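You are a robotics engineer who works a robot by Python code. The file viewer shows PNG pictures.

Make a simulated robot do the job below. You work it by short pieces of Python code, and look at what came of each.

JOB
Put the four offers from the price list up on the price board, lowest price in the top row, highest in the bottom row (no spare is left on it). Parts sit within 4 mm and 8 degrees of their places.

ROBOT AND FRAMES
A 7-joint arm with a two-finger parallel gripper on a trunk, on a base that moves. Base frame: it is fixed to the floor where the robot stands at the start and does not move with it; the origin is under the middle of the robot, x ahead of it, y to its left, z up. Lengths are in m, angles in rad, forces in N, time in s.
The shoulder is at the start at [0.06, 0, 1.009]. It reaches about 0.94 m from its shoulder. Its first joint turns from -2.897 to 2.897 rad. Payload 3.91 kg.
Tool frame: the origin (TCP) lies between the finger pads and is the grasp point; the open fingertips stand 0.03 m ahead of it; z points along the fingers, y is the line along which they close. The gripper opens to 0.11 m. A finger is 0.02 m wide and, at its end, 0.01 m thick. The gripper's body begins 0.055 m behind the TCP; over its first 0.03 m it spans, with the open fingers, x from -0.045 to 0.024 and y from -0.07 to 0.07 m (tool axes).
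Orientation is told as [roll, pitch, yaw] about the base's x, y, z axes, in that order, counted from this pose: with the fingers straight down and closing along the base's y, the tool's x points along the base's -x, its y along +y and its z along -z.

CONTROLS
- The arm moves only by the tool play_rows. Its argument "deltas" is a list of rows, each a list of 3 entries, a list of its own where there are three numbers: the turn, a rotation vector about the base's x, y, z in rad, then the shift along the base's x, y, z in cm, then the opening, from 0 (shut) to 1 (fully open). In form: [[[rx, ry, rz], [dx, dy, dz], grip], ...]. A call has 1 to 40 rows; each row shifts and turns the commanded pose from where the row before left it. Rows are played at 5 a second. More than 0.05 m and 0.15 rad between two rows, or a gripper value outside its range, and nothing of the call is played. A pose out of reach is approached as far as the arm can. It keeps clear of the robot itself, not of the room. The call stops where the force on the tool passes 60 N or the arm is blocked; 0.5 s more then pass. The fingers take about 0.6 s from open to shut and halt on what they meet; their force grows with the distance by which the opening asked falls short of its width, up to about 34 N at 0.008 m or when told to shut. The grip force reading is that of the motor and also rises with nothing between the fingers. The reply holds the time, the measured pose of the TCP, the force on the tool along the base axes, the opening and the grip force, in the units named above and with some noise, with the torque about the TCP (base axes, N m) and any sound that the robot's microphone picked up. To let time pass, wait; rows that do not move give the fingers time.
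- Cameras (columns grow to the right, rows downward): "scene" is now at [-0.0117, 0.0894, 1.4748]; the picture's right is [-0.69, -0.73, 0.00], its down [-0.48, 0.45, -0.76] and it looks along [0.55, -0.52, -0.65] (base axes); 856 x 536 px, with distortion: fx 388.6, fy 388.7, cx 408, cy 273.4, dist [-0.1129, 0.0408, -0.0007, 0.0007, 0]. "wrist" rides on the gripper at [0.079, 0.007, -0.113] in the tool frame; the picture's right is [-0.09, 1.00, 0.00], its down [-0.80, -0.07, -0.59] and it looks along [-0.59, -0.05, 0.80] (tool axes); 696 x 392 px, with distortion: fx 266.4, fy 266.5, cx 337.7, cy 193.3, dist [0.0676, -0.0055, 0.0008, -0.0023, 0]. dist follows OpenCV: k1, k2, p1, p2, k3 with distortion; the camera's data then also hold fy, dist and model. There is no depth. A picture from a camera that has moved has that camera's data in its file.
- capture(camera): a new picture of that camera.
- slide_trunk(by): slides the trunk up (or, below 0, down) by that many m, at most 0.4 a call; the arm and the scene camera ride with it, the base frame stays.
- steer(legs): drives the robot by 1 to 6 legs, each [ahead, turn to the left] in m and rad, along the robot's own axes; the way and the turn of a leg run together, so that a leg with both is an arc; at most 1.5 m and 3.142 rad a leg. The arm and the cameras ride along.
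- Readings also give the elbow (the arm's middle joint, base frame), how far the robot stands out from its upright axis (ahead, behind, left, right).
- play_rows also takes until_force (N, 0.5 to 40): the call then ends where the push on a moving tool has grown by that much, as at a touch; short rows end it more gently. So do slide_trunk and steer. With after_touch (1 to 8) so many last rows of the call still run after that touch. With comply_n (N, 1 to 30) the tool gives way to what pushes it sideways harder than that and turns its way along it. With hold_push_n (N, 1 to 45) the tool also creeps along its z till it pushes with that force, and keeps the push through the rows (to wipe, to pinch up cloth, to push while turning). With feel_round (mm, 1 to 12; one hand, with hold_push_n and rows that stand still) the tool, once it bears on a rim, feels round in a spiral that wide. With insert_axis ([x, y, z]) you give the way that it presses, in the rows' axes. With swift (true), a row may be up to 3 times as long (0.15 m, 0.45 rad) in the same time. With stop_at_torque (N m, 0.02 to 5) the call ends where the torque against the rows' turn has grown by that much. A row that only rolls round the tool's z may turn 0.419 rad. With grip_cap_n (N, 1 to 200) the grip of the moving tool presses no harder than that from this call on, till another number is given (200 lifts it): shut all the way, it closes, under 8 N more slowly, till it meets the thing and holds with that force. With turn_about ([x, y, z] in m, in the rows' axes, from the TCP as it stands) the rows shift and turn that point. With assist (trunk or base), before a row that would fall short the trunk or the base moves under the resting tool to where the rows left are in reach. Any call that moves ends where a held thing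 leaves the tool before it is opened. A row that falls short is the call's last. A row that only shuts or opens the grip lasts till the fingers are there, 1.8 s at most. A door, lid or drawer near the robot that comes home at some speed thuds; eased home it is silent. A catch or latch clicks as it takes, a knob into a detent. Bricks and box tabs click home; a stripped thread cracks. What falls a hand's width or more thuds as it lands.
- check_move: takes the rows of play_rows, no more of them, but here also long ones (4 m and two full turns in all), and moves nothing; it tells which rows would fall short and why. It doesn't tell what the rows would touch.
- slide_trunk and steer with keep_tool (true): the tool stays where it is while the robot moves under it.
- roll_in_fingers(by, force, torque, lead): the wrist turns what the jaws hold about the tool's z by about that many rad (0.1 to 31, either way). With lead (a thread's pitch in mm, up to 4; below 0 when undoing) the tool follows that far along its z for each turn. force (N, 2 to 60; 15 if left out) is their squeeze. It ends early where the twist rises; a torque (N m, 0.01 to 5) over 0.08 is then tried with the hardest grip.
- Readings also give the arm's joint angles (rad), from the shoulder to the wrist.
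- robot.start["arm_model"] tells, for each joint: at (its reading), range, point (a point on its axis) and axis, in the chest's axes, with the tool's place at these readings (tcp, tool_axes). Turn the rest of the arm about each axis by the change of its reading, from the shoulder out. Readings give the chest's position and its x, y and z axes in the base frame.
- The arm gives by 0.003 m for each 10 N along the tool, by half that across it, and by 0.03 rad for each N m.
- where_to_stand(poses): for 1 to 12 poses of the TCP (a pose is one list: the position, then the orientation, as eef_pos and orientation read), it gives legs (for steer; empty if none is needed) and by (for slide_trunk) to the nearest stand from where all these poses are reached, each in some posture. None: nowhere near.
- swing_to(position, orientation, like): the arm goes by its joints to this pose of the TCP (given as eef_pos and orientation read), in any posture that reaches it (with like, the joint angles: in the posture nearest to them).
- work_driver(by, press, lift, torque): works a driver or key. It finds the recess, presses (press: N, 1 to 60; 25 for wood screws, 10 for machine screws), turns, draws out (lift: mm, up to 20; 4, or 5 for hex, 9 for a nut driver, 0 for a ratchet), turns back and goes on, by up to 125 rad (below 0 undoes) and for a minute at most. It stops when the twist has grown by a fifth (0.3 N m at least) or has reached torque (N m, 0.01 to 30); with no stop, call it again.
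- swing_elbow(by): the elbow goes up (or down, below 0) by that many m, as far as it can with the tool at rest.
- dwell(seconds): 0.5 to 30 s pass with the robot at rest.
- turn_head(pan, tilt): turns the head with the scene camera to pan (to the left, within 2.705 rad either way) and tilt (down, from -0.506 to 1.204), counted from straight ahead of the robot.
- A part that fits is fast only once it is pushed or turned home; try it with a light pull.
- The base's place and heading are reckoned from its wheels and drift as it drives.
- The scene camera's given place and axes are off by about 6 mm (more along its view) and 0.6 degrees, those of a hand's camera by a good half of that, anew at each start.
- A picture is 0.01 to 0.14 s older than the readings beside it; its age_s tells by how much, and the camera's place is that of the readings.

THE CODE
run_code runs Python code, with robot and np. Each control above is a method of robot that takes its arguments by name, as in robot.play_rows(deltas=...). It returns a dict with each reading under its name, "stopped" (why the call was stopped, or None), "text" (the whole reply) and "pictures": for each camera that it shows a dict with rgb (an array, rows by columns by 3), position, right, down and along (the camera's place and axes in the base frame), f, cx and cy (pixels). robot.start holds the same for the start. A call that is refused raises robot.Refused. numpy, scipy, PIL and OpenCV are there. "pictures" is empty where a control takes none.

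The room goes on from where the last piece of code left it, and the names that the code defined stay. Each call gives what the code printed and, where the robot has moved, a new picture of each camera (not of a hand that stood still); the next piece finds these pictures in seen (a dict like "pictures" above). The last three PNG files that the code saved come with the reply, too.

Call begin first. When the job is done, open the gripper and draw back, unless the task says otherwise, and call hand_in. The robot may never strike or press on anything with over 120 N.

Request:
begin()

```text
The code runs in /workdir/runs/start0.
clock: 0.0
eef_pos: [0.3796, 0.2737, 1.2241]
orientation: [0.001, 0.0, 0.0]
contact_force: [0.7, 0.6, -0.3]
wrist_torque: [0.0, -0.01, 0.0]
finger_gap: 0.1099
grip_force: 0.1
joint angles: [-1.203, 0.103, -0.552, 1.457, 0.054, 1.595, 0.654]
elbow: [0.1039, 0.0585, 1.3788]
trunk travel left (down, up): [-0.454, 0.156]
robot x, y, heading: [0.0013, 0.004, -0.002]
stands out: [0.434, 0.25, 0.344, 0.258]
chest position: [-0.0002, 0.0, 1.0084]
chest axes: [[1.0, 0.0, 0.0], [0.0, 1.0, -0.0002], [0.0, 0.0002, 1.0]]
head pan, tilt: [-0.754, 0.714]
at 0 s; pictures: scene, wrist
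```

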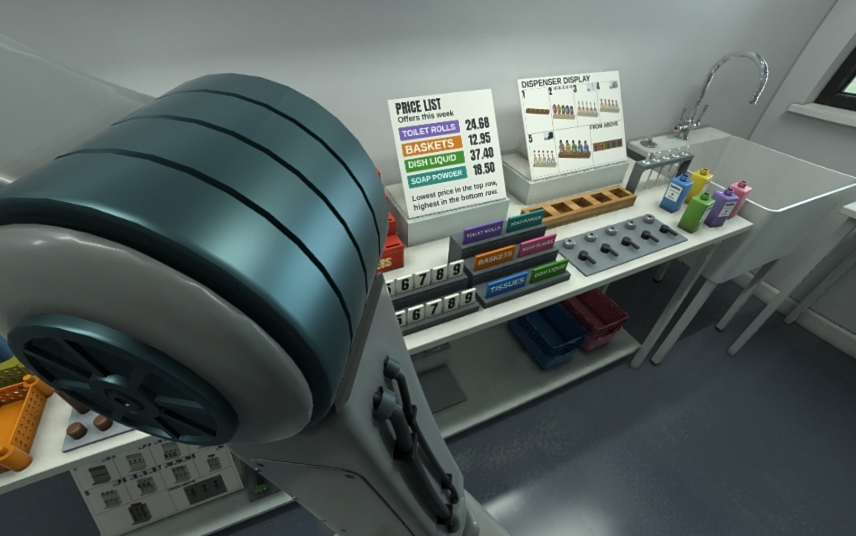

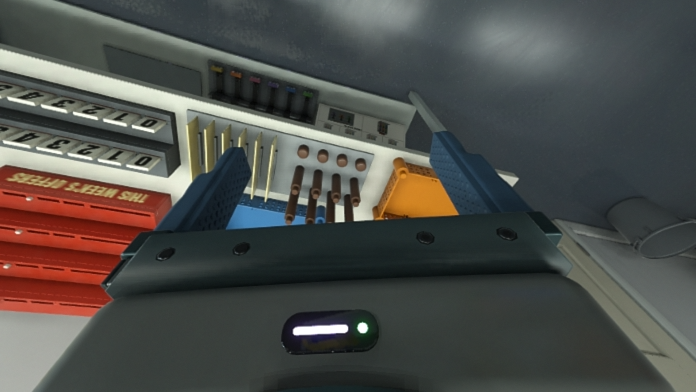

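```python
import numpy as np, cv2
from PIL import Image
s=robot.start
for k,v in s.items():
    if k!='pictures': print(k,v)
for c,p in s['pictures'].items():
    print(c,{k:v for k,v in p.items() if k!='rgb'})
im=Image.fromarray(s['pictures']['scene']['rgb'])
im.crop((360,60,660,360)).resize((1200,1200),Image.LANCZOS).save('a.png')
im=Image.fromarray(s['pictures']['wrist']['rgb'])
im.rotate(180).resize((1392,784),Image.LANCZOS).save('b.png')
```

```text
stopped None
text clock: 0.0
eef_pos: [0.3796, 0.2737, 1.2241]
orientation: [0.001, 0.0, 0.0]
contact_force: [0.7, 0.6, -0.3]
wrist_torque: [0.0, -0.01, 0.0]
finger_gap: 0.1099
grip_force: 0.1
joint angles: [-1.203, 0.103, -0.552, 1.457, 0.054, 1.595, 0.654]
elbow: [0.1039, 0.0585, 1.3788]
trunk travel left (down, up): [-0.454, 0.156]
robot x, y, heading: [0.0013, 0.004, -0.002]
stands out: [0.434, 0.25, 0.344, 0.258]
chest position: [-0.0002, 0.0, 1.0084]
chest axes: [[1.0, 0.0, 0.0], [0.0, 1.0, -0.0002], [0.0, 0.0002, 1.0]]
head pan, tilt: [-0.754, 0.714]
clock 0.0
eef_pos [0.3796, 0.2737, 1.2241]
orientation [0.001, 0.0, 0.0]
contact_force [0.7, 0.6, -0.3]
wrist_torque [0.0, -0.01, 0.0]
finger_gap 0.1099
grip_force 0.1
joint angles [-1.203, 0.103, -0.552, 1.457, 0.054, 1.595, 0.654]
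elbow [0.1039, 0.0585, 1.3788]
trunk travel left (down, up) [-0.454, 0.156]
robot x, y, heading [0.0013, 0.004, -0.002]
stands out [0.434, 0.25, 0.344, 0.258]
chest position [-0.0002, 0.0, 1.0084]
chest axes [[1.0, 0.0, 0.0], [0.0, 1.0, -0.0002], [0.0, 0.0002, 1.0]]
head pan, tilt [-0.754, 0.714]
arm_model {'at': [-1.20271, 0.10367, -0.55065, 1.45718, 0.05393, 1.59541, 0.65537], 'range': [[-2.86234, 2.86234], [-1.46608, 2.05949], [-2.56563, 2.56563], [0.03491, 2.56563], [-2.86234, 2.86234], [-2.00713, 2.00713], [-3.00197, 3.00197]], 'point': [[0.06, -0.0001, -0.1599], [0.06, -0.0002, 0.0001], [0.0642, 0.0108, 0.1135], [0.1041, 0.0593, 0.3747], [0.1909, 0.1286, 0.4152], [0.3794, 0.2737, 0.4212], [0.3795, 0.2737, 0.3512]], 'axis': [[0.0, 0.0002, -1.0], [-0.933, 0.3598, 0.0], [0.0372, 0.0965, 0.9946], [-0.6078, 0.7922, -0.0541], [0.7923, 0.6096, 0.0252], [-0.6098, 0.7926, -0.0003], [0.0006, 0.0001, -1.0]], 'slides': [False, False, False, False, False, False, False], 'tcp': [0.3795, 0.2737, 0.2162], 'tool_axes': [[-1.0, -0.0005, -0.0006], [-0.0005, 1.0, 0.0001], [0.0006, 0.0001, -1.0]]}
scene {'position': array([-0.0117,  0.0894,  1.4748]), 'right': array([-6.850e-01, -7.286e-01,  1.000e-04]), 'down': array([-0.4772,  0.4485, -0.7557]), 'along': array([ 0.5505, -0.5177, -0.6549]), 'f': 388.6, 'cx': 408.0, 'cy': 273.4, 'fy': 388.7, 'dist': array([-0.1129,  0.0408, -0.0007,  0.0007,  0.    ]), 'model': 'radial', 'age_s': 0.055}
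wrist {'position': array([0.3012, 0.2816, 1.3384]), 'right': array([8.820e-02, 9.961e-01, 8.000e-04]), 'down': array([ 0.8003, -0.0714,  0.5954]), 'along': array([ 0.5931, -0.0519, -0.8035]), 'f': 266.4, 'cx': 337.7, 'cy': 193.3, 'fy': 266.5, 'dist': array([ 0.0676, -0.0055,  0.0008, -0.0023,  0.    ]), 'model': 'radial', 'age_s': 0.035}
at 0 s; pictures: a.png, b.png
```

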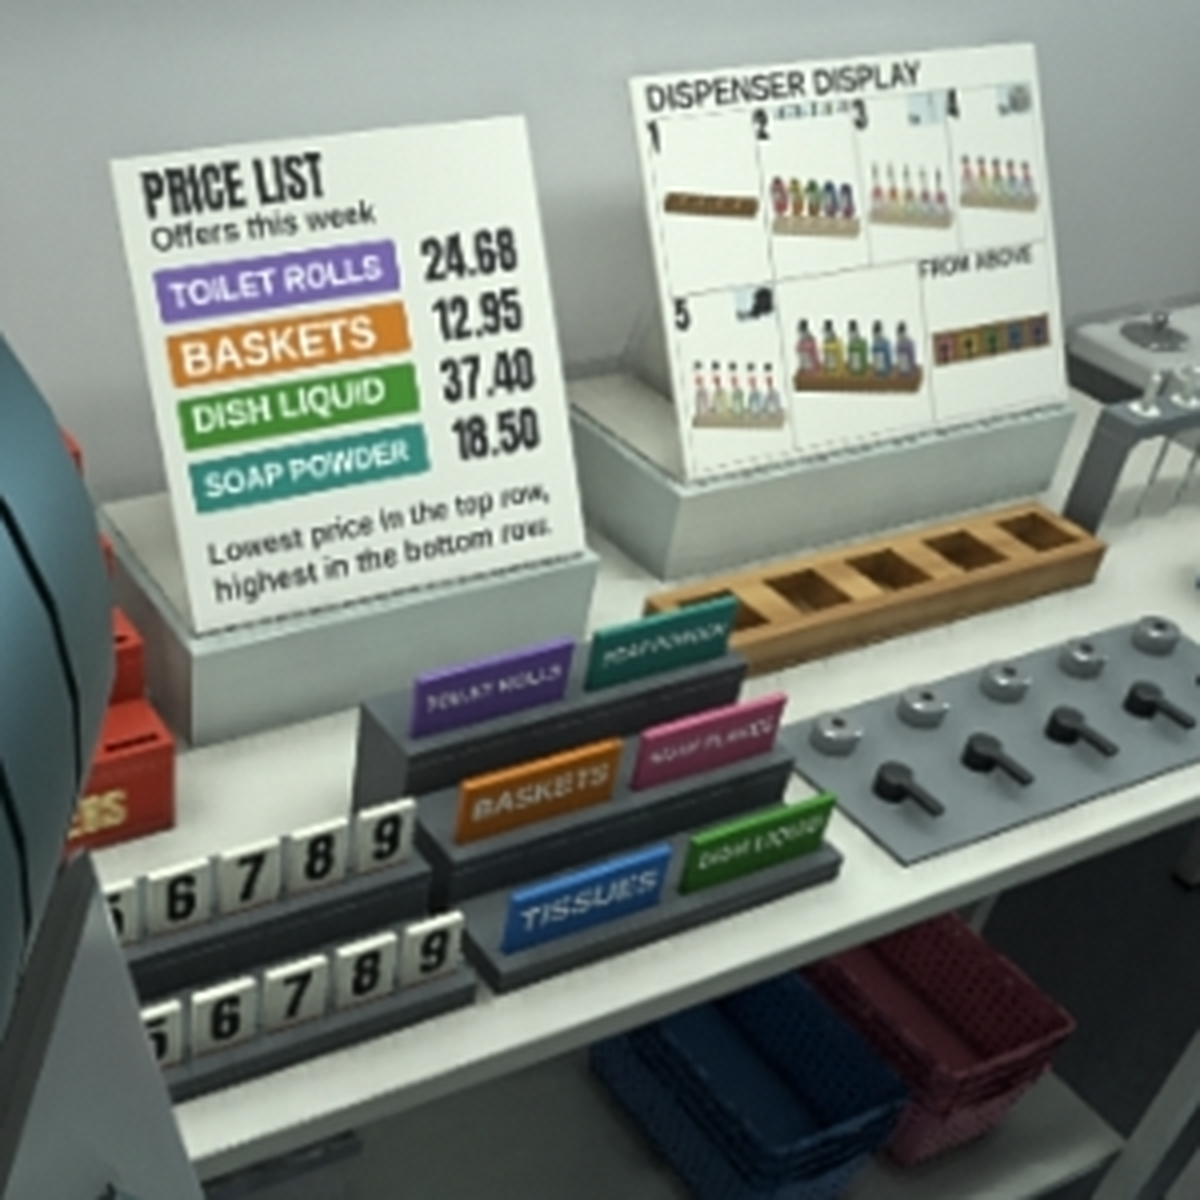

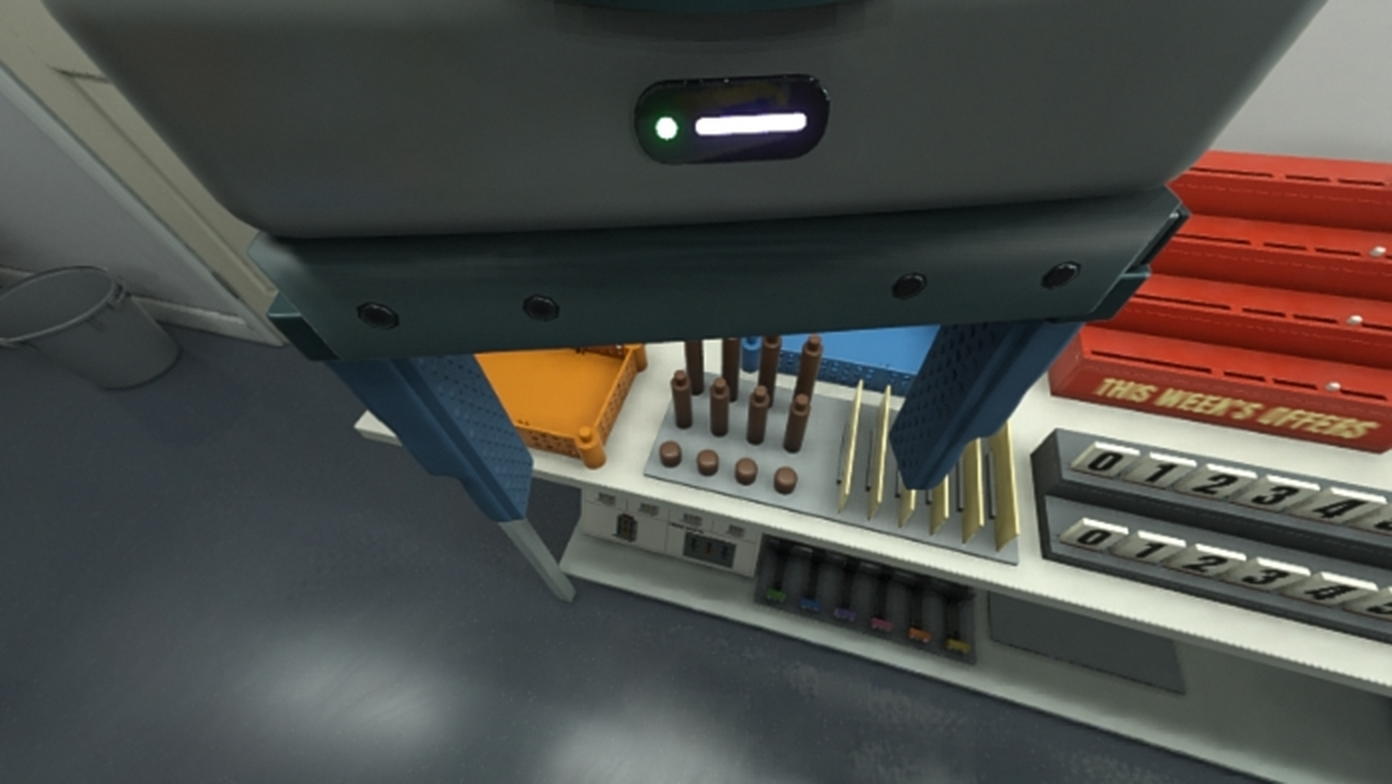

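```python
from scipy.spatial.transform import Rotation as Rot
def Kof(p): return np.array([[p['f'],0,p['cx']],[0,p.get('fy',p['f']),p['cy']],[0,0,1.]])
def Rc(p):
    M=np.array([p['right'],p['down'],p['along']]).T
    u,_,vt=np.linalg.svd(M); return u@vt
def ray(p,uv):
    uv=np.array(uv,float).reshape(-1,1,2)
    n=cv2.undistortPointsIter(uv,Kof(p),np.array(p['dist'],float),None,None,(cv2.TERM_CRITERIA_COUNT|cv2.TERM_CRITERIA_EPS,50,1e-9)).reshape(-1,2)
    d=np.c_[n,np.ones(len(n))]@Rc(p).T
    d/=np.linalg.norm(d,axis=1)[:,None]
    return d[0] if len(d)==1 else d
def proj(p,X):
    X=np.array(X,float).reshape(-1,3)
    c=(X-p['position'])@Rc(p)
    uv,_=cv2.projectPoints(c,np.zeros(3),np.zeros(3),Kof(p),np.array(p['dist'],float))
    uv=uv.reshape(-1,2)
    return uv[0] if len(uv)==1 else uv
def onz(p,uv,z):
    d=ray(p,uv); o=np.array(p['position'])
    if d.ndim==1: return o+d*(z-o[2])/d[2]
    return o+d*((z-o[2])/d[:,2])[:,None]
def tri(obs):
    A=np.zeros((3,3));b=np.zeros(3)
    for p,uv in obs:
        d=ray(p,uv);M=np.eye(3)-np.outer(d,d);A+=M;b+=M@np.array(p['position'])
    X=np.linalg.solve(A,b)
    return X,[np.round(proj(p,X)-np.array(uv),1) for p,uv in obs]
def crop(p,box,scale,name,rot=False):
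    im=Image.fromarray(p['rgb']).crop(box)
    im=im.resize((int(im.width*scale),int(im.height*scale)),Image.LANCZOS)
    if rot: im=im.rotate(180)
    im.save(name)
R0=np.array([[-1,0,0],[0,1,0],[0,0,-1.]])
def rpy2R(o): return Rot.from_euler('xyz',o).as_matrix()@R0
def R2rpy(R): return Rot.from_matrix(R@R0.T).as_euler('xyz')
def show(r):
    print({k:r[k] for k in ['stopped','clock','eef_pos','orientation','contact_force','finger_gap','grip_force','joint angles','elbow'] if k in r})
S0=robot.start['pictures']
r=robot.swing_elbow(by=-0.2)
print(r['text'])
r=robot.turn_head(pan=-0.2,tilt=0.75)
print(r['text'])
```

```text
clock: 2.8
eef_pos: [0.3794, 0.2737, 1.2242]
orientation: [0.001, -0.002, 0.002]
contact_force: [0.2, 0.4, 0.7]
wrist_torque: [0.0, -0.01, 0.01]
finger_gap: 0.1099
grip_force: 0.1
joint angles: [-1.653, 0.887, -2.035, 1.457, 0.869, 2.0, -0.133]
elbow: [0.0713, 0.2864, 1.2632]
out of reach, approached as far as the arm can: row 1
trunk travel left (down, up): [-0.454, 0.156]
robot x, y, heading: [0.0013, 0.004, -0.002]
stands out: [0.425, 0.25, 0.367, 0.258]
chest position: [-0.0003, -0.0001, 1.0082]
chest axes: [[1.0, 0.0, 0.0001], [0.0, 1.0, 0.0], [-0.0001, 0.0, 1.0]]
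head pan, tilt: [-0.754, 0.714]
clock: 4.1
eef_pos: [0.3796, 0.274, 1.2239]
orientation: [0.001, 0.0, 0.0]
contact_force: [0.2, -0.4, 0.8]
wrist_torque: [-0.02, 0.01, 0.02]
finger_gap: 0.1099
grip_force: 0.0
joint angles: [-1.655, 0.887, -2.033, 1.457, 0.867, 1.998, -0.131]
elbow: [0.0713, 0.2864, 1.2632]
trunk travel left (down, up): [-0.454, 0.156]
robot x, y, heading: [0.0013, 0.004, -0.002]
stands out: [0.425, 0.25, 0.367, 0.258]
chest position: [-0.0002, 0.0001, 1.0082]
chest axes: [[1.0, 0.0, 0.0], [0.0, 1.0, -0.0002], [0.0, 0.0002, 1.0]]
head pan, tilt: [-0.199, 0.749]
at 4 s; pictures: scene, wrist
```

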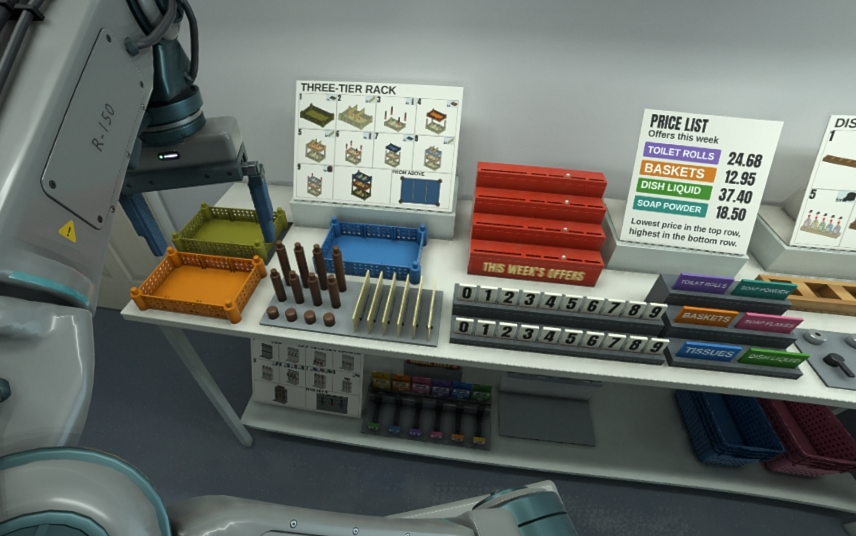

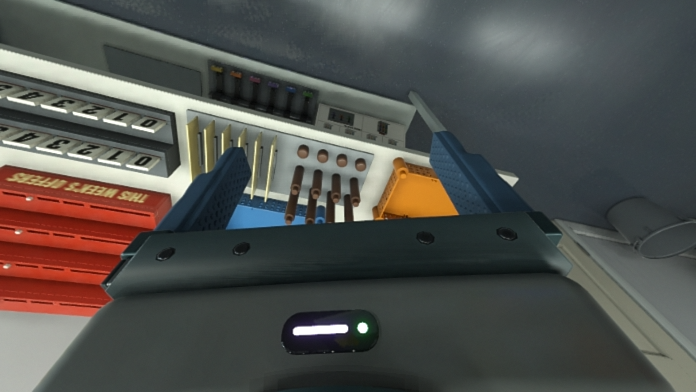

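```python
S1=dict(seen)
p=S1['scene']; print({k:v for k,v in p.items() if k!='rgb'})
crop(p,(440,140,680,380),5,'a.png')
crop(p,(610,90,830,390),4,'b.png')
w=S1['wrist']
crop(w,(0,60,200,330),4,'c.png')
```

```text
{'position': array([0.009 , 0.1331, 1.4715]), 'right': array([-1.979e-01, -9.802e-01,  2.000e-04]), 'down': array([-0.6678,  0.1347, -0.7321]), 'along': array([ 0.7176, -0.1451, -0.6812]), 'f': 388.6, 'cx': 408.0, 'cy': 273.4, 'fy': 388.7, 'dist': array([-0.1129,  0.0408, -0.0007,  0.0007,  0.    ]), 'model': 'radial', 'age_s': 0.046}
at 4 s; pictures: a.png, b.png, c.png
```

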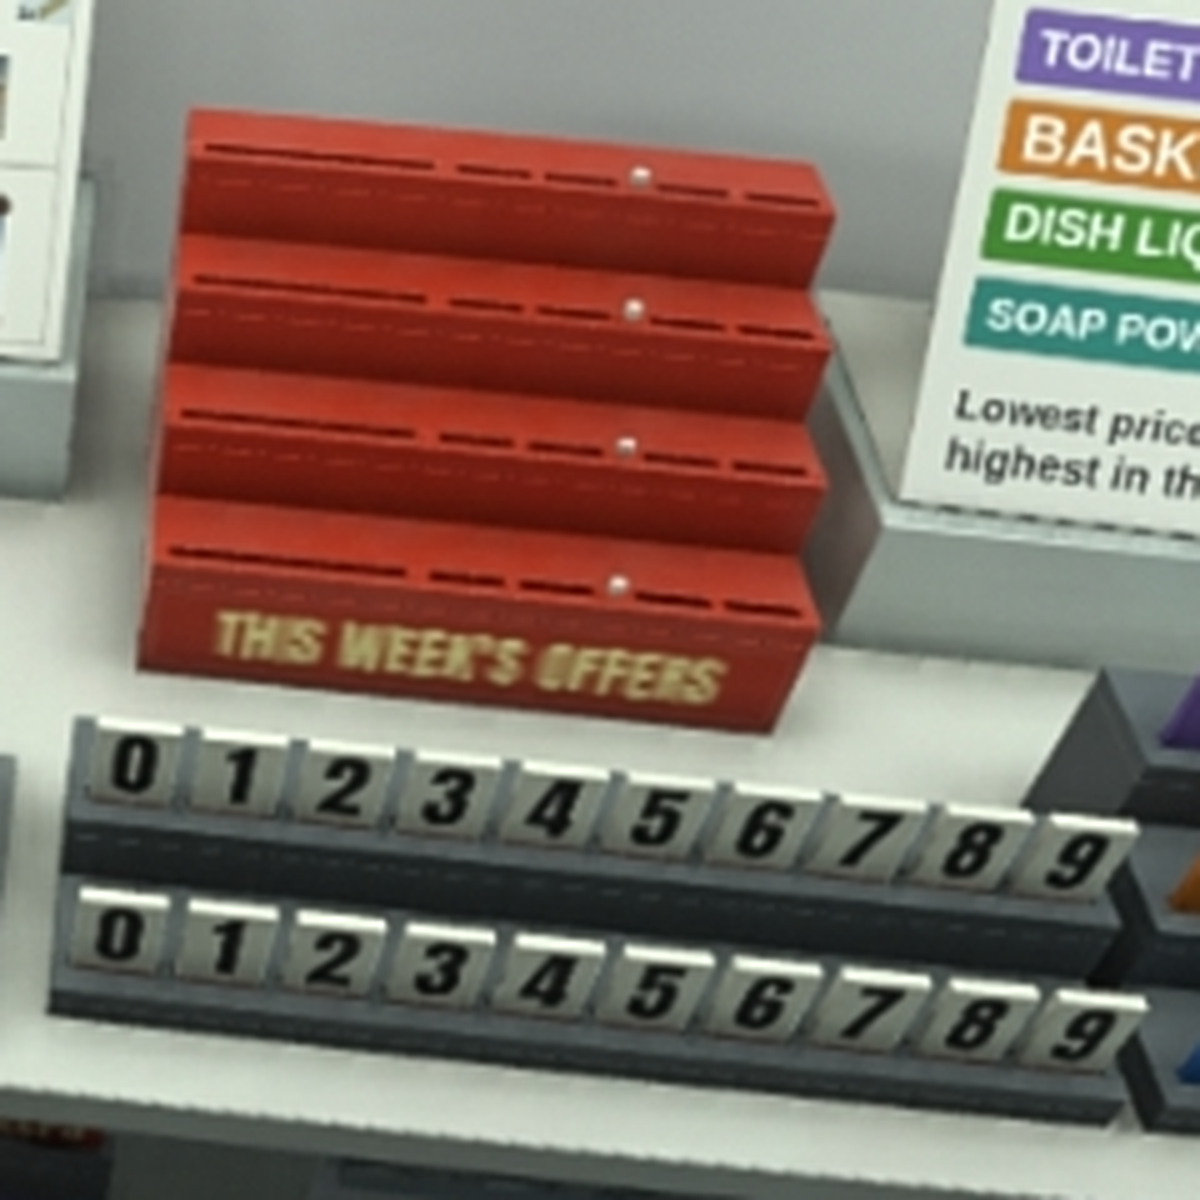

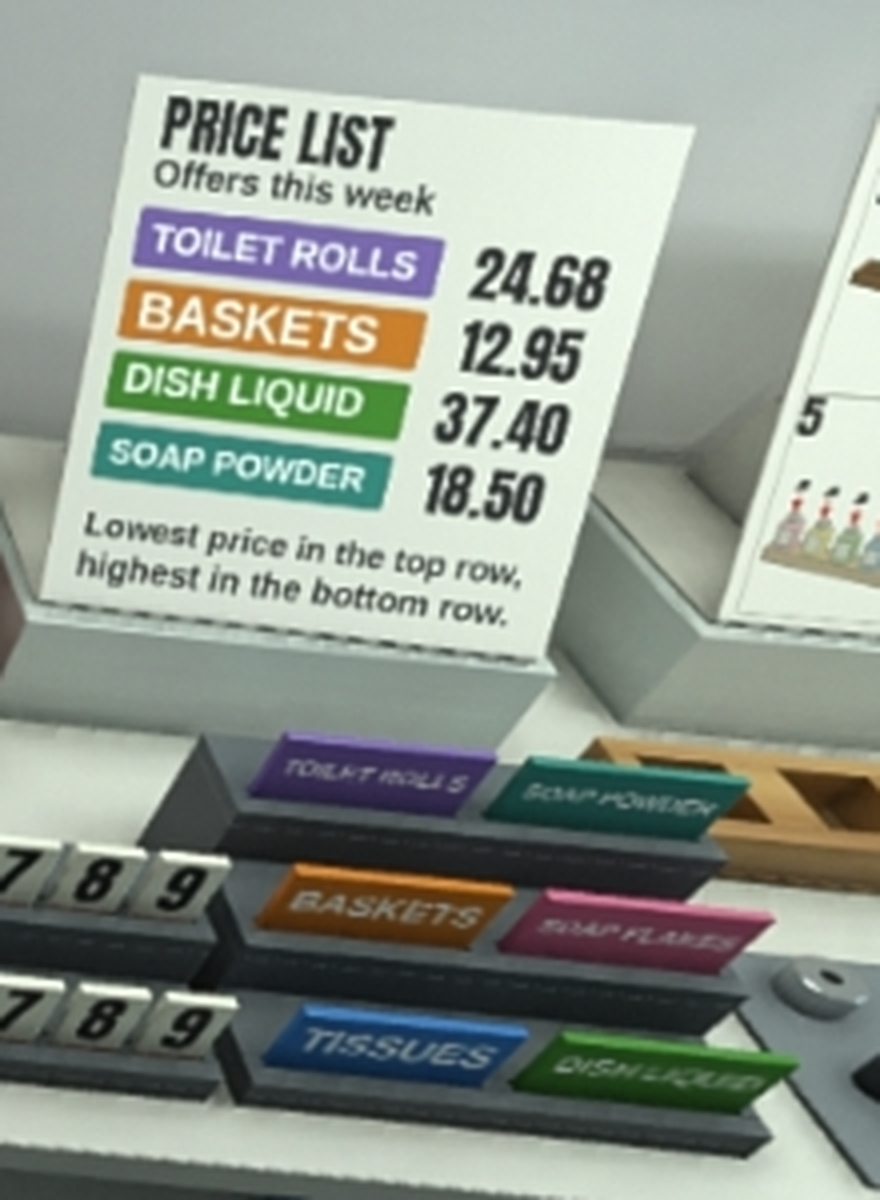

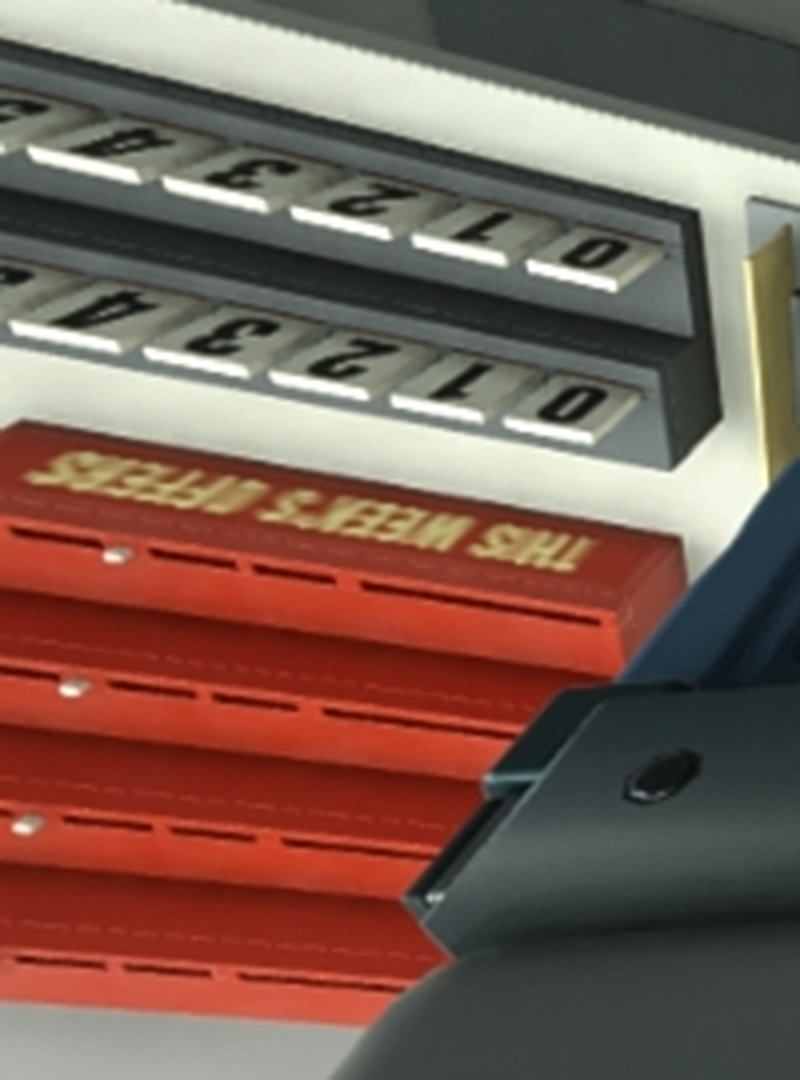

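```python
def A(x,y): return (440+x/5-0.5,140+y/5-0.5)
def C(x,y): return (x/4-0.5,60+y/4-0.5)
for n,a,c in [('dot4',A(618,585),C(118,553)),('dot3',A(626,446),C(73,688)),('dot2',A(634,309),C(27,825)),
  ('boardFL',A(138,668),C(683,537)),('boardFR',A(773,735),C(20,421)),('rackFL',A(48,1012),C(698,209)),
  ('0frontTL',A(80,895),C(615,283)),('0backTL',A(97,724),C(592,437)),('4frontTR',A(603,945),C(30,153)),('4backTR',A(607,775),C(12,326))]:
    X,e=tri([(p,a),(w,c)]);print(n,X.round(4),e)
```

```text
dot4 [ 0.5869 -0.3431  0.9018] [array([-0.7,  2.4]), array([-2.2,  2.7])]
dot3 [ 0.6343 -0.3606  0.9437] [array([-0.5,  2.3]), array([-2.1,  2.7])]
dot2 [ 0.6821 -0.3787  0.985 ] [array([-0.5,  2.6]), array([-2.4,  3.3])]
boardFL [ 0.6457 -0.1383  0.8347] [array([-0.8,  2.2]), array([-1.4,  2.1])]
boardFR [ 0.5492 -0.4295  0.8266] [array([-0.6,  1.7]), array([-1.6,  1.8])]
rackFL [ 0.4589 -0.0408  0.8361] [array([-0.8,  1.5]), array([-1.2,  1.5])]
0frontTL [ 0.4696 -0.0526  0.894 ] [array([-0.7,  1.5]), array([-1.1,  1.5])]
0backTL [ 0.5256 -0.0731  0.9278] [array([-0.7,  1.9]), array([-1.4,  1.9])]
4frontTR [ 0.4069 -0.246   0.8879] [array([-0.8,  2. ]), array([-1.9,  2.1])]
4backTR [ 0.4624 -0.2665  0.9219] [array([-0.7,  1.9]), array([-1.9,  2.1])]
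at 4 s; pictures: none, as the robot has not moved
```

```python
r=robot.slide_trunk(by=0.12); print(r['text'])
r=robot.turn_head(pan=-0.6,tilt=1.2); show(r)
```

```text
clock: 6.1
eef_pos: [0.3793, 0.2743, 1.3449]
orientation: [0.001, 0.0, 0.002]
contact_force: [1.4, -0.2, -0.3]
wrist_torque: [0.01, 0.03, 0.03]
finger_gap: 0.1099
grip_force: 0.1
joint angles: [-1.649, 0.888, -2.037, 1.452, 0.869, 2.004, -0.133]
elbow: [0.0687, 0.2873, 1.3792]
trunk travel left (down, up): [-0.574, 0.036]
robot x, y, heading: [0.0013, 0.004, -0.002]
stands out: [0.426, 0.25, 0.367, 0.258]
chest position: [0.0006, 0.0001, 1.1275]
chest axes: [[1.0, 0.0, -0.0002], [0.0, 1.0, -0.0004], [0.0002, 0.0004, 1.0]]
head pan, tilt: [-0.199, 0.749]
{'stopped': None, 'clock': 7.4, 'eef_pos': [0.3791, 0.274, 1.3454], 'orientation': [0.001, 0.0, 0.0], 'contact_force': [-0.1, 0.5, 0.0], 'finger_gap': 0.1099, 'grip_force': 0.0, 'joint angles': [-1.649, 0.888, -2.037, 1.452, 0.869, 2.005, -0.133], 'elbow': [0.0687, 0.2873, 1.3792]}
at 7 s; pictures: scene, wrist
```

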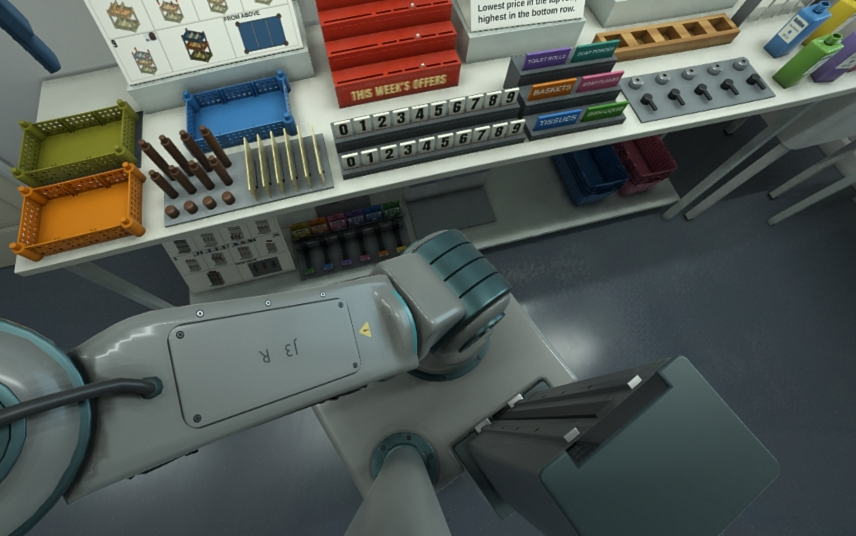

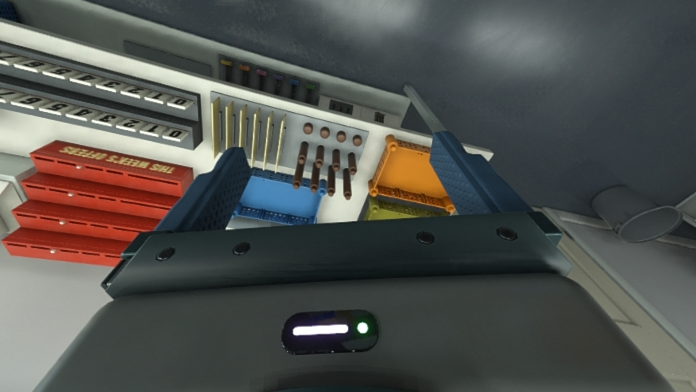

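```python
S2=dict(seen); p2=S2['scene']
n_=np.array([np.cos(-0.32),np.sin(-0.32),0]); t_=np.array([-n_[1],n_[0],0])
def nt(X): X=np.array(X); return np.round([X@n_,X@t_,X[2]],3)
for uv in [(16,268),(340,194),(560,148),(800,102)]:
    print('edge',nt(onz(p2,uv,0.83)))
for uv in [(536,126),(582,118),(590,116),(624,110)]:
    print('name',nt(onz(p2,uv,0.87)))
def W(n,t,z): return (n*n_+t*t_+np.array([0,0,z])).tolist()
for yaw in [-0.32+np.pi/2,-0.32-np.pi/2]:
    poses=[W(*q)+[0,0,yaw] for q in [(0.82,0.02,1.12),(0.82,-0.22,1.12),(0.46,0.1,0.9),(0.46,-0.34,0.9),(0.58,-0.57,1.02),(0.46,-0.57,0.9)]]
    try:
        r=robot.where_to_stand(poses=poses); print(r['text'])
    except Exception as e: print(e)
```

```text
edge [0.457 0.848 0.83 ]
edge [0.431 0.117 0.83 ]
edge [ 0.417 -0.41   0.83 ]
edge [ 0.393 -1.117  0.83 ]
name [ 0.463 -0.354  0.87 ]
name [ 0.459 -0.472  0.87 ]
name [ 0.46  -0.495  0.87 ]
name [ 0.457 -0.587  0.87 ]
legs: [[0.0, -0.785], [0.2121, 0.0], [0.0, 0.524]]
by: 0.0
legs: [[0.0, -0.785], [0.2121, 0.0], [0.0, 0.524]]
by: 0.0
at 7 s; pictures: scene, wrist
```

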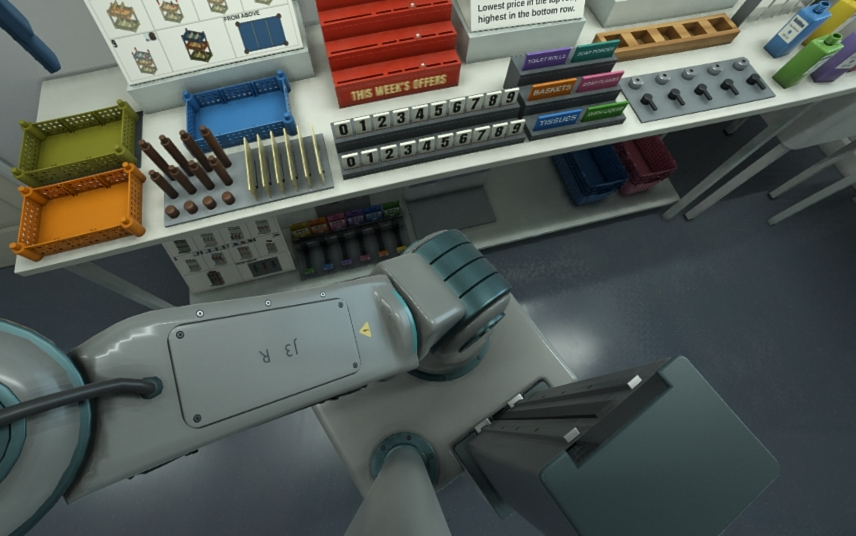

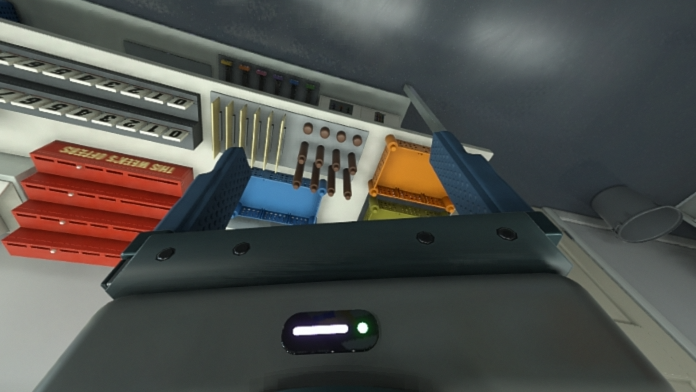

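```python
r=robot.steer(legs=[[0,-1.75],[0.13,0],[0,1.41]]); print(r['text'])
r=robot.turn_head(pan=0.0,tilt=1.0); show(r)
```

```text
clock: 16.4
eef_pos: [0.43, 0.0133, 1.345]
orientation: [0.0, 0.001, -0.316]
contact_force: [-0.1, -0.2, 0.0]
wrist_torque: [0.05, 0.02, -0.03]
finger_gap: 0.1099
grip_force: 0.0
joint angles: [-1.653, 0.887, -2.035, 1.454, 0.867, 2.002, -0.131]
elbow: [0.1387, 0.1228, 1.3809]
trunk travel left (down, up): [-0.573, 0.037]
robot x, y, heading: [-0.0173, -0.1264, -0.314]
stands out: [0.425, 0.256, 0.367, 0.258]
chest position: [-0.016, -0.1288, 1.1273]
chest axes: [[0.9501, -0.3119, -0.0001], [0.3119, 0.9501, -0.0002], [0.0002, 0.0001, 1.0]]
head pan, tilt: [-0.599, 1.199]
{'stopped': None, 'clock': 17.8, 'eef_pos': [0.43, 0.0135, 1.345], 'orientation': [0.0, 0.001, -0.316], 'contact_force': [-0.2, 0.4, 0.3], 'finger_gap': 0.1099, 'grip_force': 0.0, 'joint angles': [-1.653, 0.887, -2.035, 1.454, 0.867, 2.002, -0.131], 'elbow': [0.1387, 0.1228, 1.3809]}
at 18 s; pictures: scene, wrist
```

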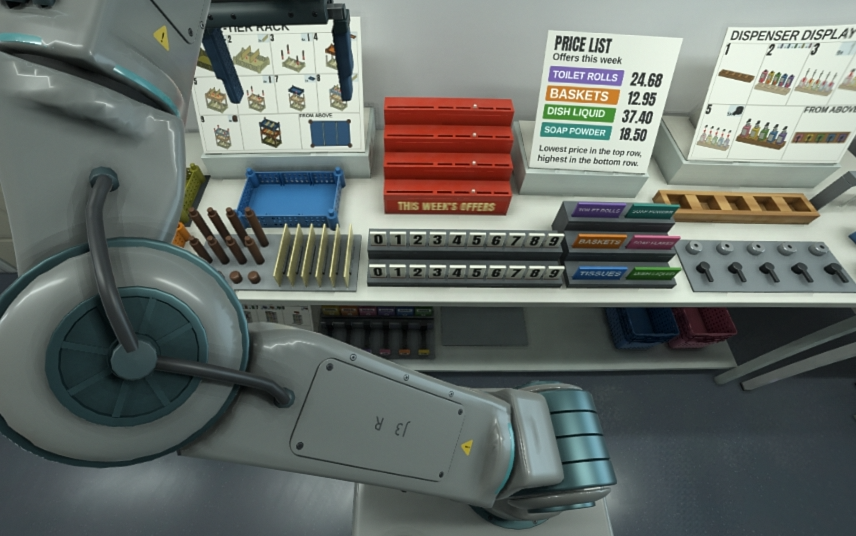

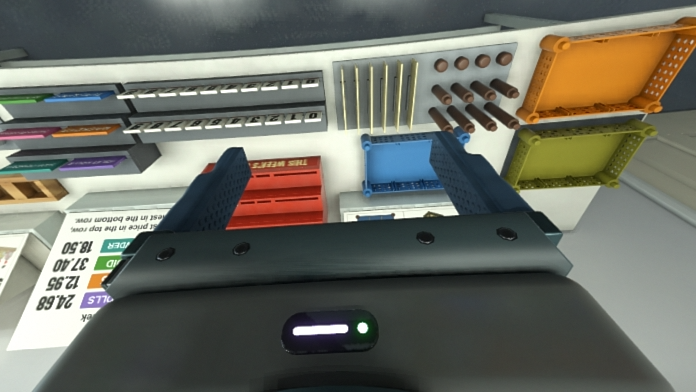

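```python
S3=dict(seen); p3=S3['scene']
for z in (0.1,0.2,0.3): print(z,nt(onz(p3,(450,371),z)))
for uv in [(260,299),(450,300),(800,302)]: print(nt(onz(p3,uv,0.83)))
r=robot.steer(legs=[[0.10,0]],until_force=15); print(r['text'])
```

```text
0.1 [ 0.512 -0.14   0.1  ]
0.2 [ 0.478 -0.129  0.2  ]
0.3 [ 0.445 -0.118  0.3  ]
[0.428 0.35  0.83 ]
[ 0.427 -0.068  0.83 ]
[ 0.417 -0.888  0.83 ]
clock: 20.3
eef_pos: [0.5233, -0.0185, 1.3452]
orientation: [0.0, 0.001, -0.317]
contact_force: [0.0, 0.1, 0.3]
wrist_torque: [-0.02, 0.02, 0.02]
finger_gap: 0.1099
grip_force: 0.0
joint angles: [-1.653, 0.887, -2.035, 1.454, 0.867, 2.002, -0.131]
elbow: [0.2347, 0.0924, 1.3807]
trunk travel left (down, up): [-0.573, 0.037]
robot x, y, heading: [0.0806, -0.1595, -0.312]
stands out: [0.425, 0.255, 0.367, 0.258]
chest position: [0.079, -0.1589, 1.1274]
chest axes: [[0.9497, -0.313, -0.0001], [0.313, 0.9497, -0.0002], [0.0002, 0.0002, 1.0]]
head pan, tilt: [-0.002, 1.0]
at 20 s; pictures: scene, wrist
```

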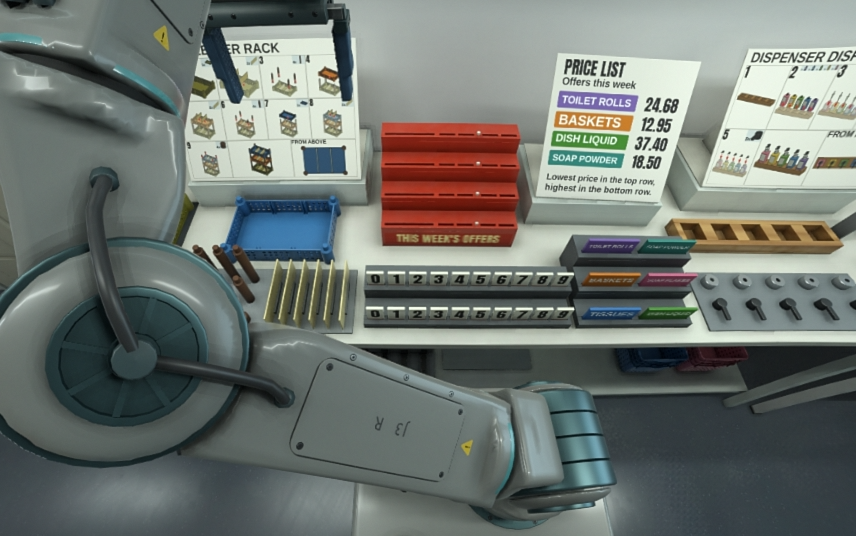

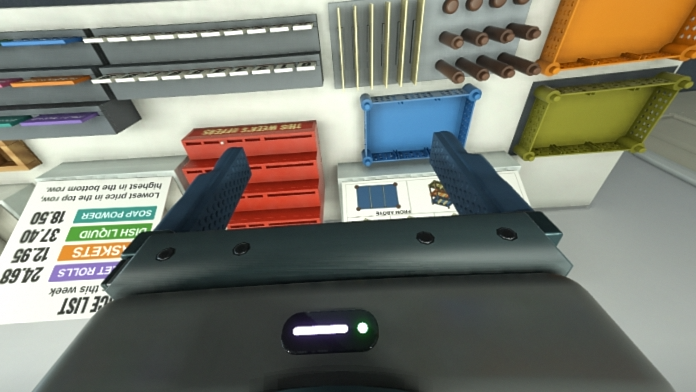

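```python
S4=dict(seen); p4=S4['scene']; w4=S4['wrist']
crop(p4,(330,20,720,340),3.5,'a.png')
crop(w4,(0,0,400,340),3.5,'b.png')
def cur():
    r=robot.dwell(seconds=0.5); return r
last={'r':r}
def pose(r=None):
    r=r or last['r']
    return np.array(r['eef_pos'],float), rpy2R(r['orientation'])
def rows_to(P0,R0_,P1,R1,grip,step=0.04,rstep=0.12,smooth=True):
    d=np.array(P1)-P0; rv=Rot.from_matrix(R1@R0_.T).as_rotvec()
    N=int(max(1,np.ceil(np.linalg.norm(d)/step),np.ceil(np.linalg.norm(rv)/rstep)))
    w=np.ones(N)
    if smooth and N>=2: w=np.r_[0.5,np.ones(N-1),0.5]
    w=w/w.sum()
    return [[(rv*k).tolist(),(d*100*k).tolist(),float(grip)] for k in w]
G={'g':1.0}
def play(rows,**kw):
    r=robot.play_rows(deltas=rows,**kw); last['r']=r
    if r['stopped']: print('STOPPED:',r['stopped'])
    for l in r['text'].split('\n'):
        if any(s in l.lower() for s in ['reach','sound','heard','short','click','thud','left the','slip']): print('!!',l)
    return r
def goto(P,R=None,grip=None,step=0.04,rstep=0.12,**kw):
    P0,Rn=pose()
    if R is None: R=Rn
    if grip is not None: G['g']=grip
    rows=rows_to(P0,Rn,np.array(P,float),R,G['g'],step,rstep)
    while rows:
        r=play(rows[:40],**kw); rows=rows[40:]
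        if r['stopped']: break
    return r
YAW=-0.32
def Rt(yaw,pitch=0,roll=0):
    # yaw relative to the bench normal; pitch>0: fingers lean toward the bench; 
    return Rot.from_rotvec(-pitch*t_).as_matrix()@Rot.from_rotvec(roll*n_).as_matrix()@Rot.from_euler('z',YAW+yaw).as_matrix()@R0
print(Rt(0,0.4)[:,2]@n_)
for nme,a,c in [('PL TL',(557,54),(0,324)),('PL BL',(536,196),(181,176)),('boardTL',(382,124),None)]:
    if c: 
        X,e=tri([(p4,a),(w4,c)]); print(nme,nt(X),e)
X,e=tri([(p4,(557,54)),(p3,(549,30))]);print('PL TL',nt(X),e)
X,e=tri([(p4,(701,61)),(p3,(683,37))]);print('PL TR',nt(X),e)
X,e=tri([(p4,(701,61)),(w4,(0,324))]);print('PL TR',nt(X),e)
```

```text
0.3894183423086504
PL TL [ 0.657 -0.184  1.305] [array([ 1.1, -4.1]), array([ 4.2, -6.3])]
PL BL [ 0.769 -0.277  0.887] [array([-3.4,  3.9]), array([-3.6,  3.7])]
PL TL [ 0.896 -0.279  1.18 ] [array([ 1.2, -0.6]), array([-1.1,  0.6])]
PL TR [ 0.899 -0.587  1.176] [array([ 0.6, -0.4]), array([-0.5,  0.4])]
PL TR [ 0.99  -0.659  1.115] [array([-3.2,  5.8]), array([-5.2,  6.4])]
at 20 s; pictures: a.png, b.png
```

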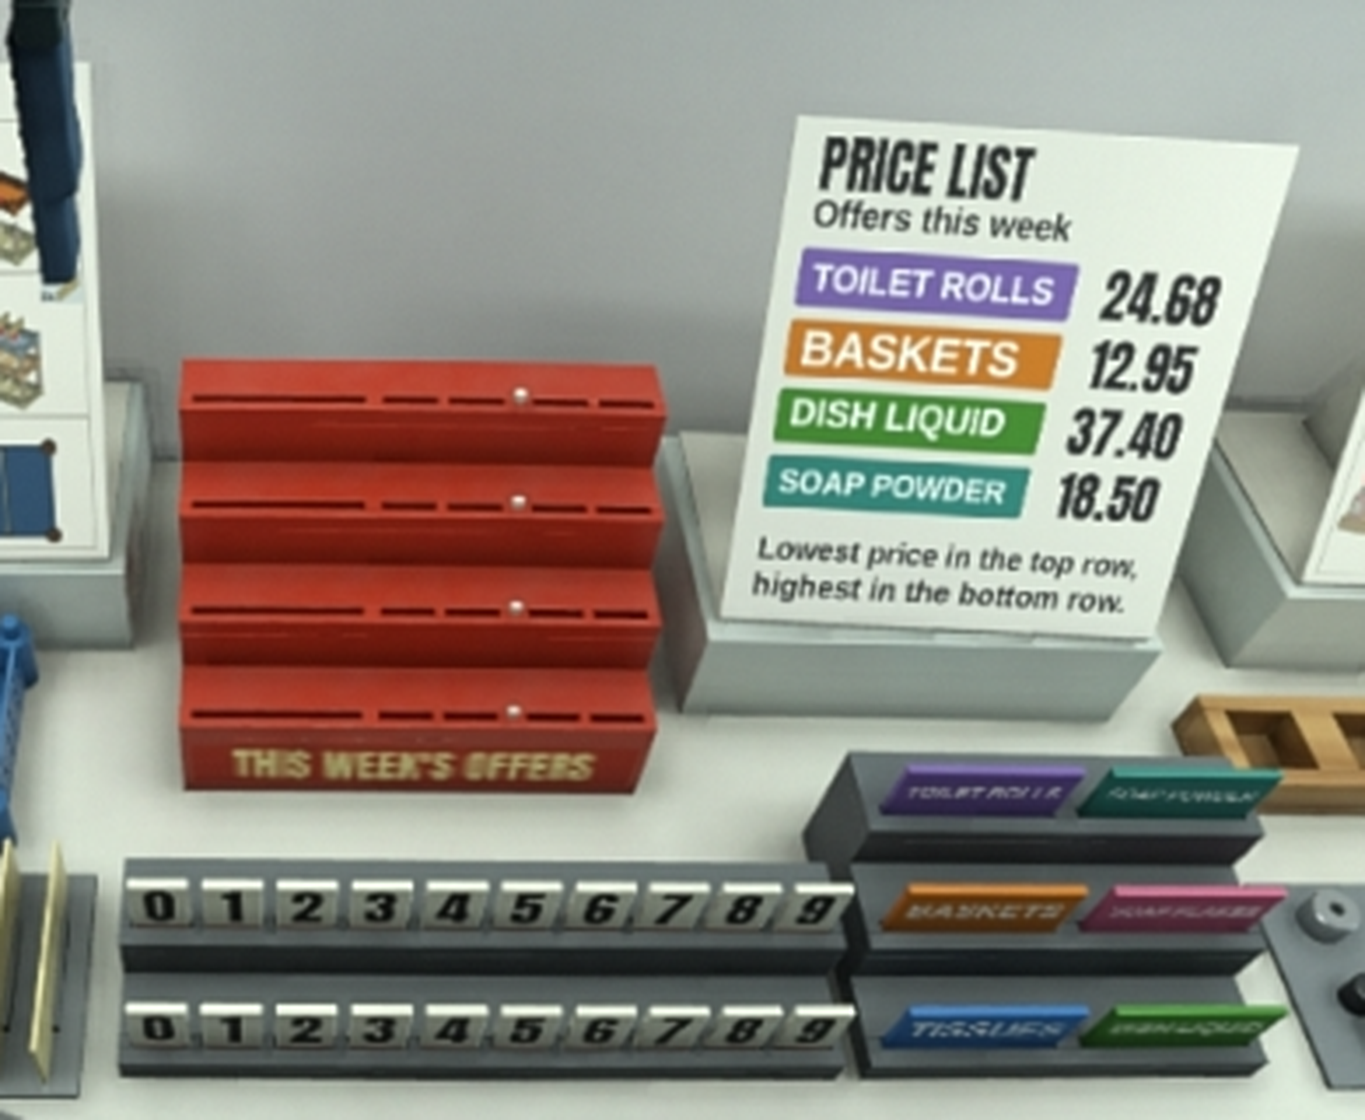

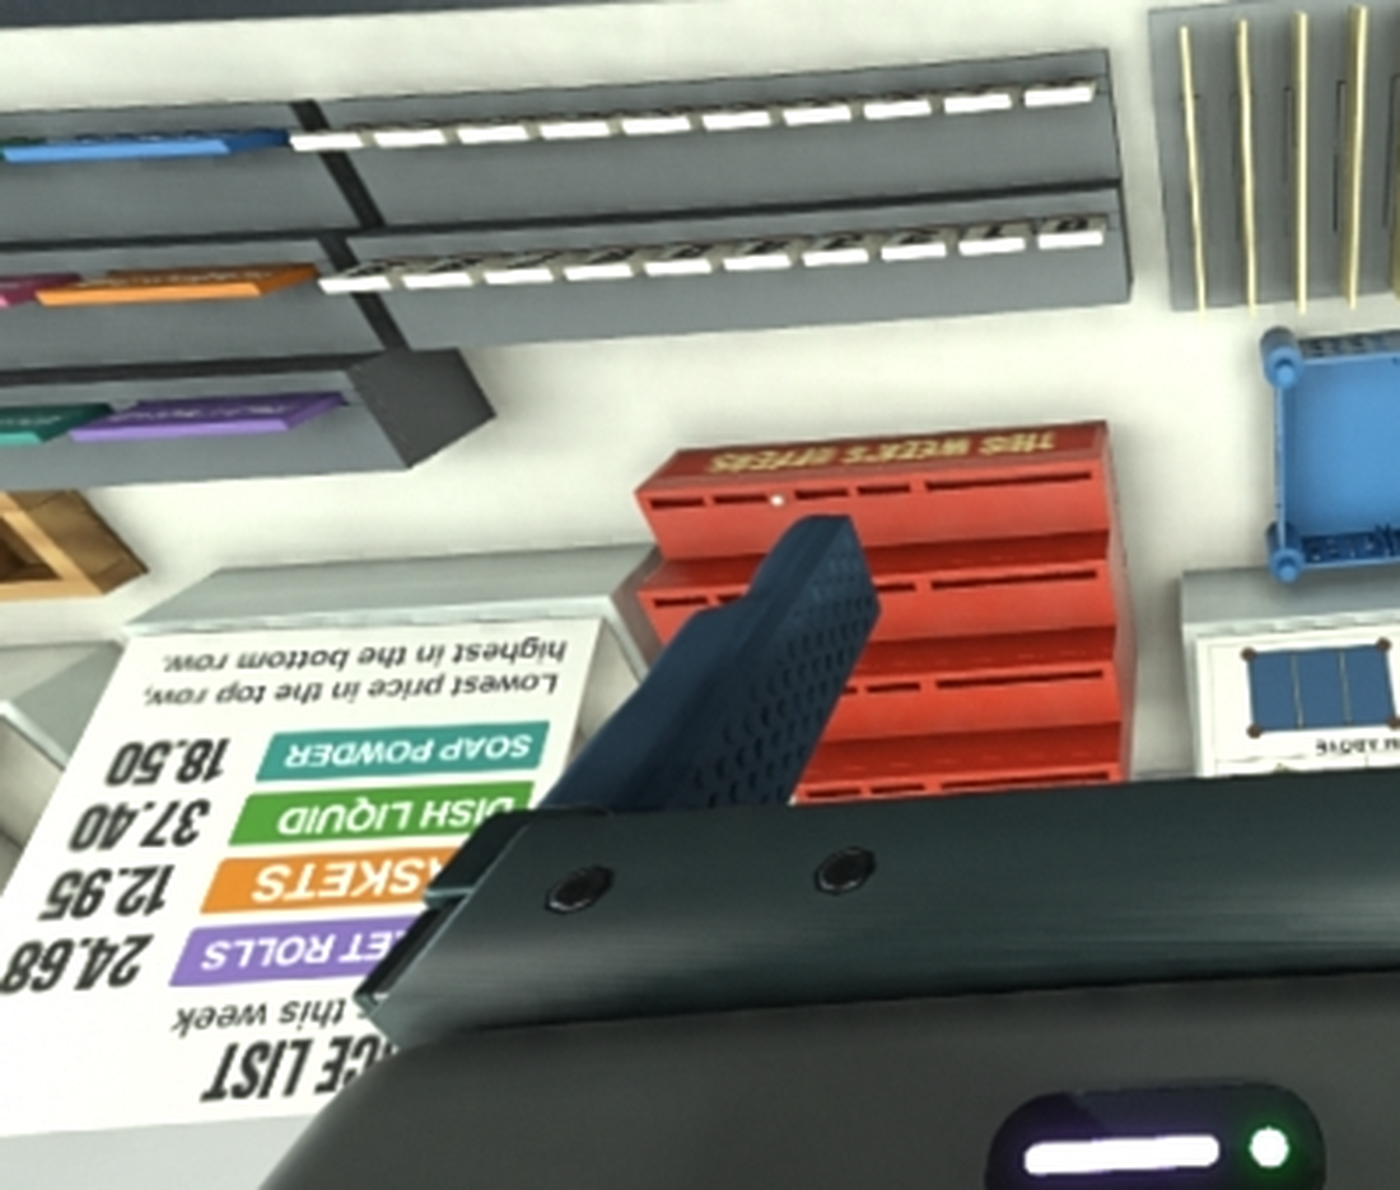

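```python
def Wn(n,t,z): return n*n_+t*t_+np.array([0,0,z])
VIEWS=[]
def snap(tag=''):
    r=robot.dwell(seconds=0.5); last['r']=r
    c=robot.capture(camera='wrist')
    p=dict(c['pictures']['wrist']); p['tag']=tag
    rr=c if 'eef_pos' in c else r
    p['P'],p['R']=pose(rr); p['q']=rr['joint angles']; p['gap']=rr['finger_gap']
    VIEWS.append(p); return p
def save(p,name,scale=2,rot=True):
    crop(p,(0,0,p['rgb'].shape[1],p['rgb'].shape[0]),scale,name,rot)
r=goto(Wn(0.62,-0.08,1.28),Rt(0,0.2)); show(r)
r=goto(Wn(0.72,-0.08,1.14),Rt(0,0.25)); show(r)
v=snap('b0'); save(v,'a.png')
c=robot.capture(camera='wrist'); print(c['text'])
```

```text
{'stopped': None, 'clock': 22.4, 'eef_pos': [0.5606, -0.271, 1.2787], 'orientation': [-0.002, -0.204, -0.322], 'contact_force': [0.2, -1.1, -0.1], 'finger_gap': 0.1099, 'grip_force': 0.0, 'joint angles': [-1.382, 0.581, -1.817, 1.738, 0.656, 1.384, -0.49], 'elbow': [0.2637, -0.0187, 1.449]}
{'stopped': None, 'clock': 24.1, 'eef_pos': [0.6619, -0.3041, 1.1406], 'orientation': [-0.003, -0.244, -0.32], 'contact_force': [-0.1, 0.2, -0.1], 'finger_gap': 0.1099, 'grip_force': 0.0, 'joint angles': [-0.979, 0.759, -1.361, 1.709, 0.901, 1.119, -0.579], 'elbow': [0.368, -0.0445, 1.3975]}
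taken
at 25 s; pictures: scene, wrist, a.png
```

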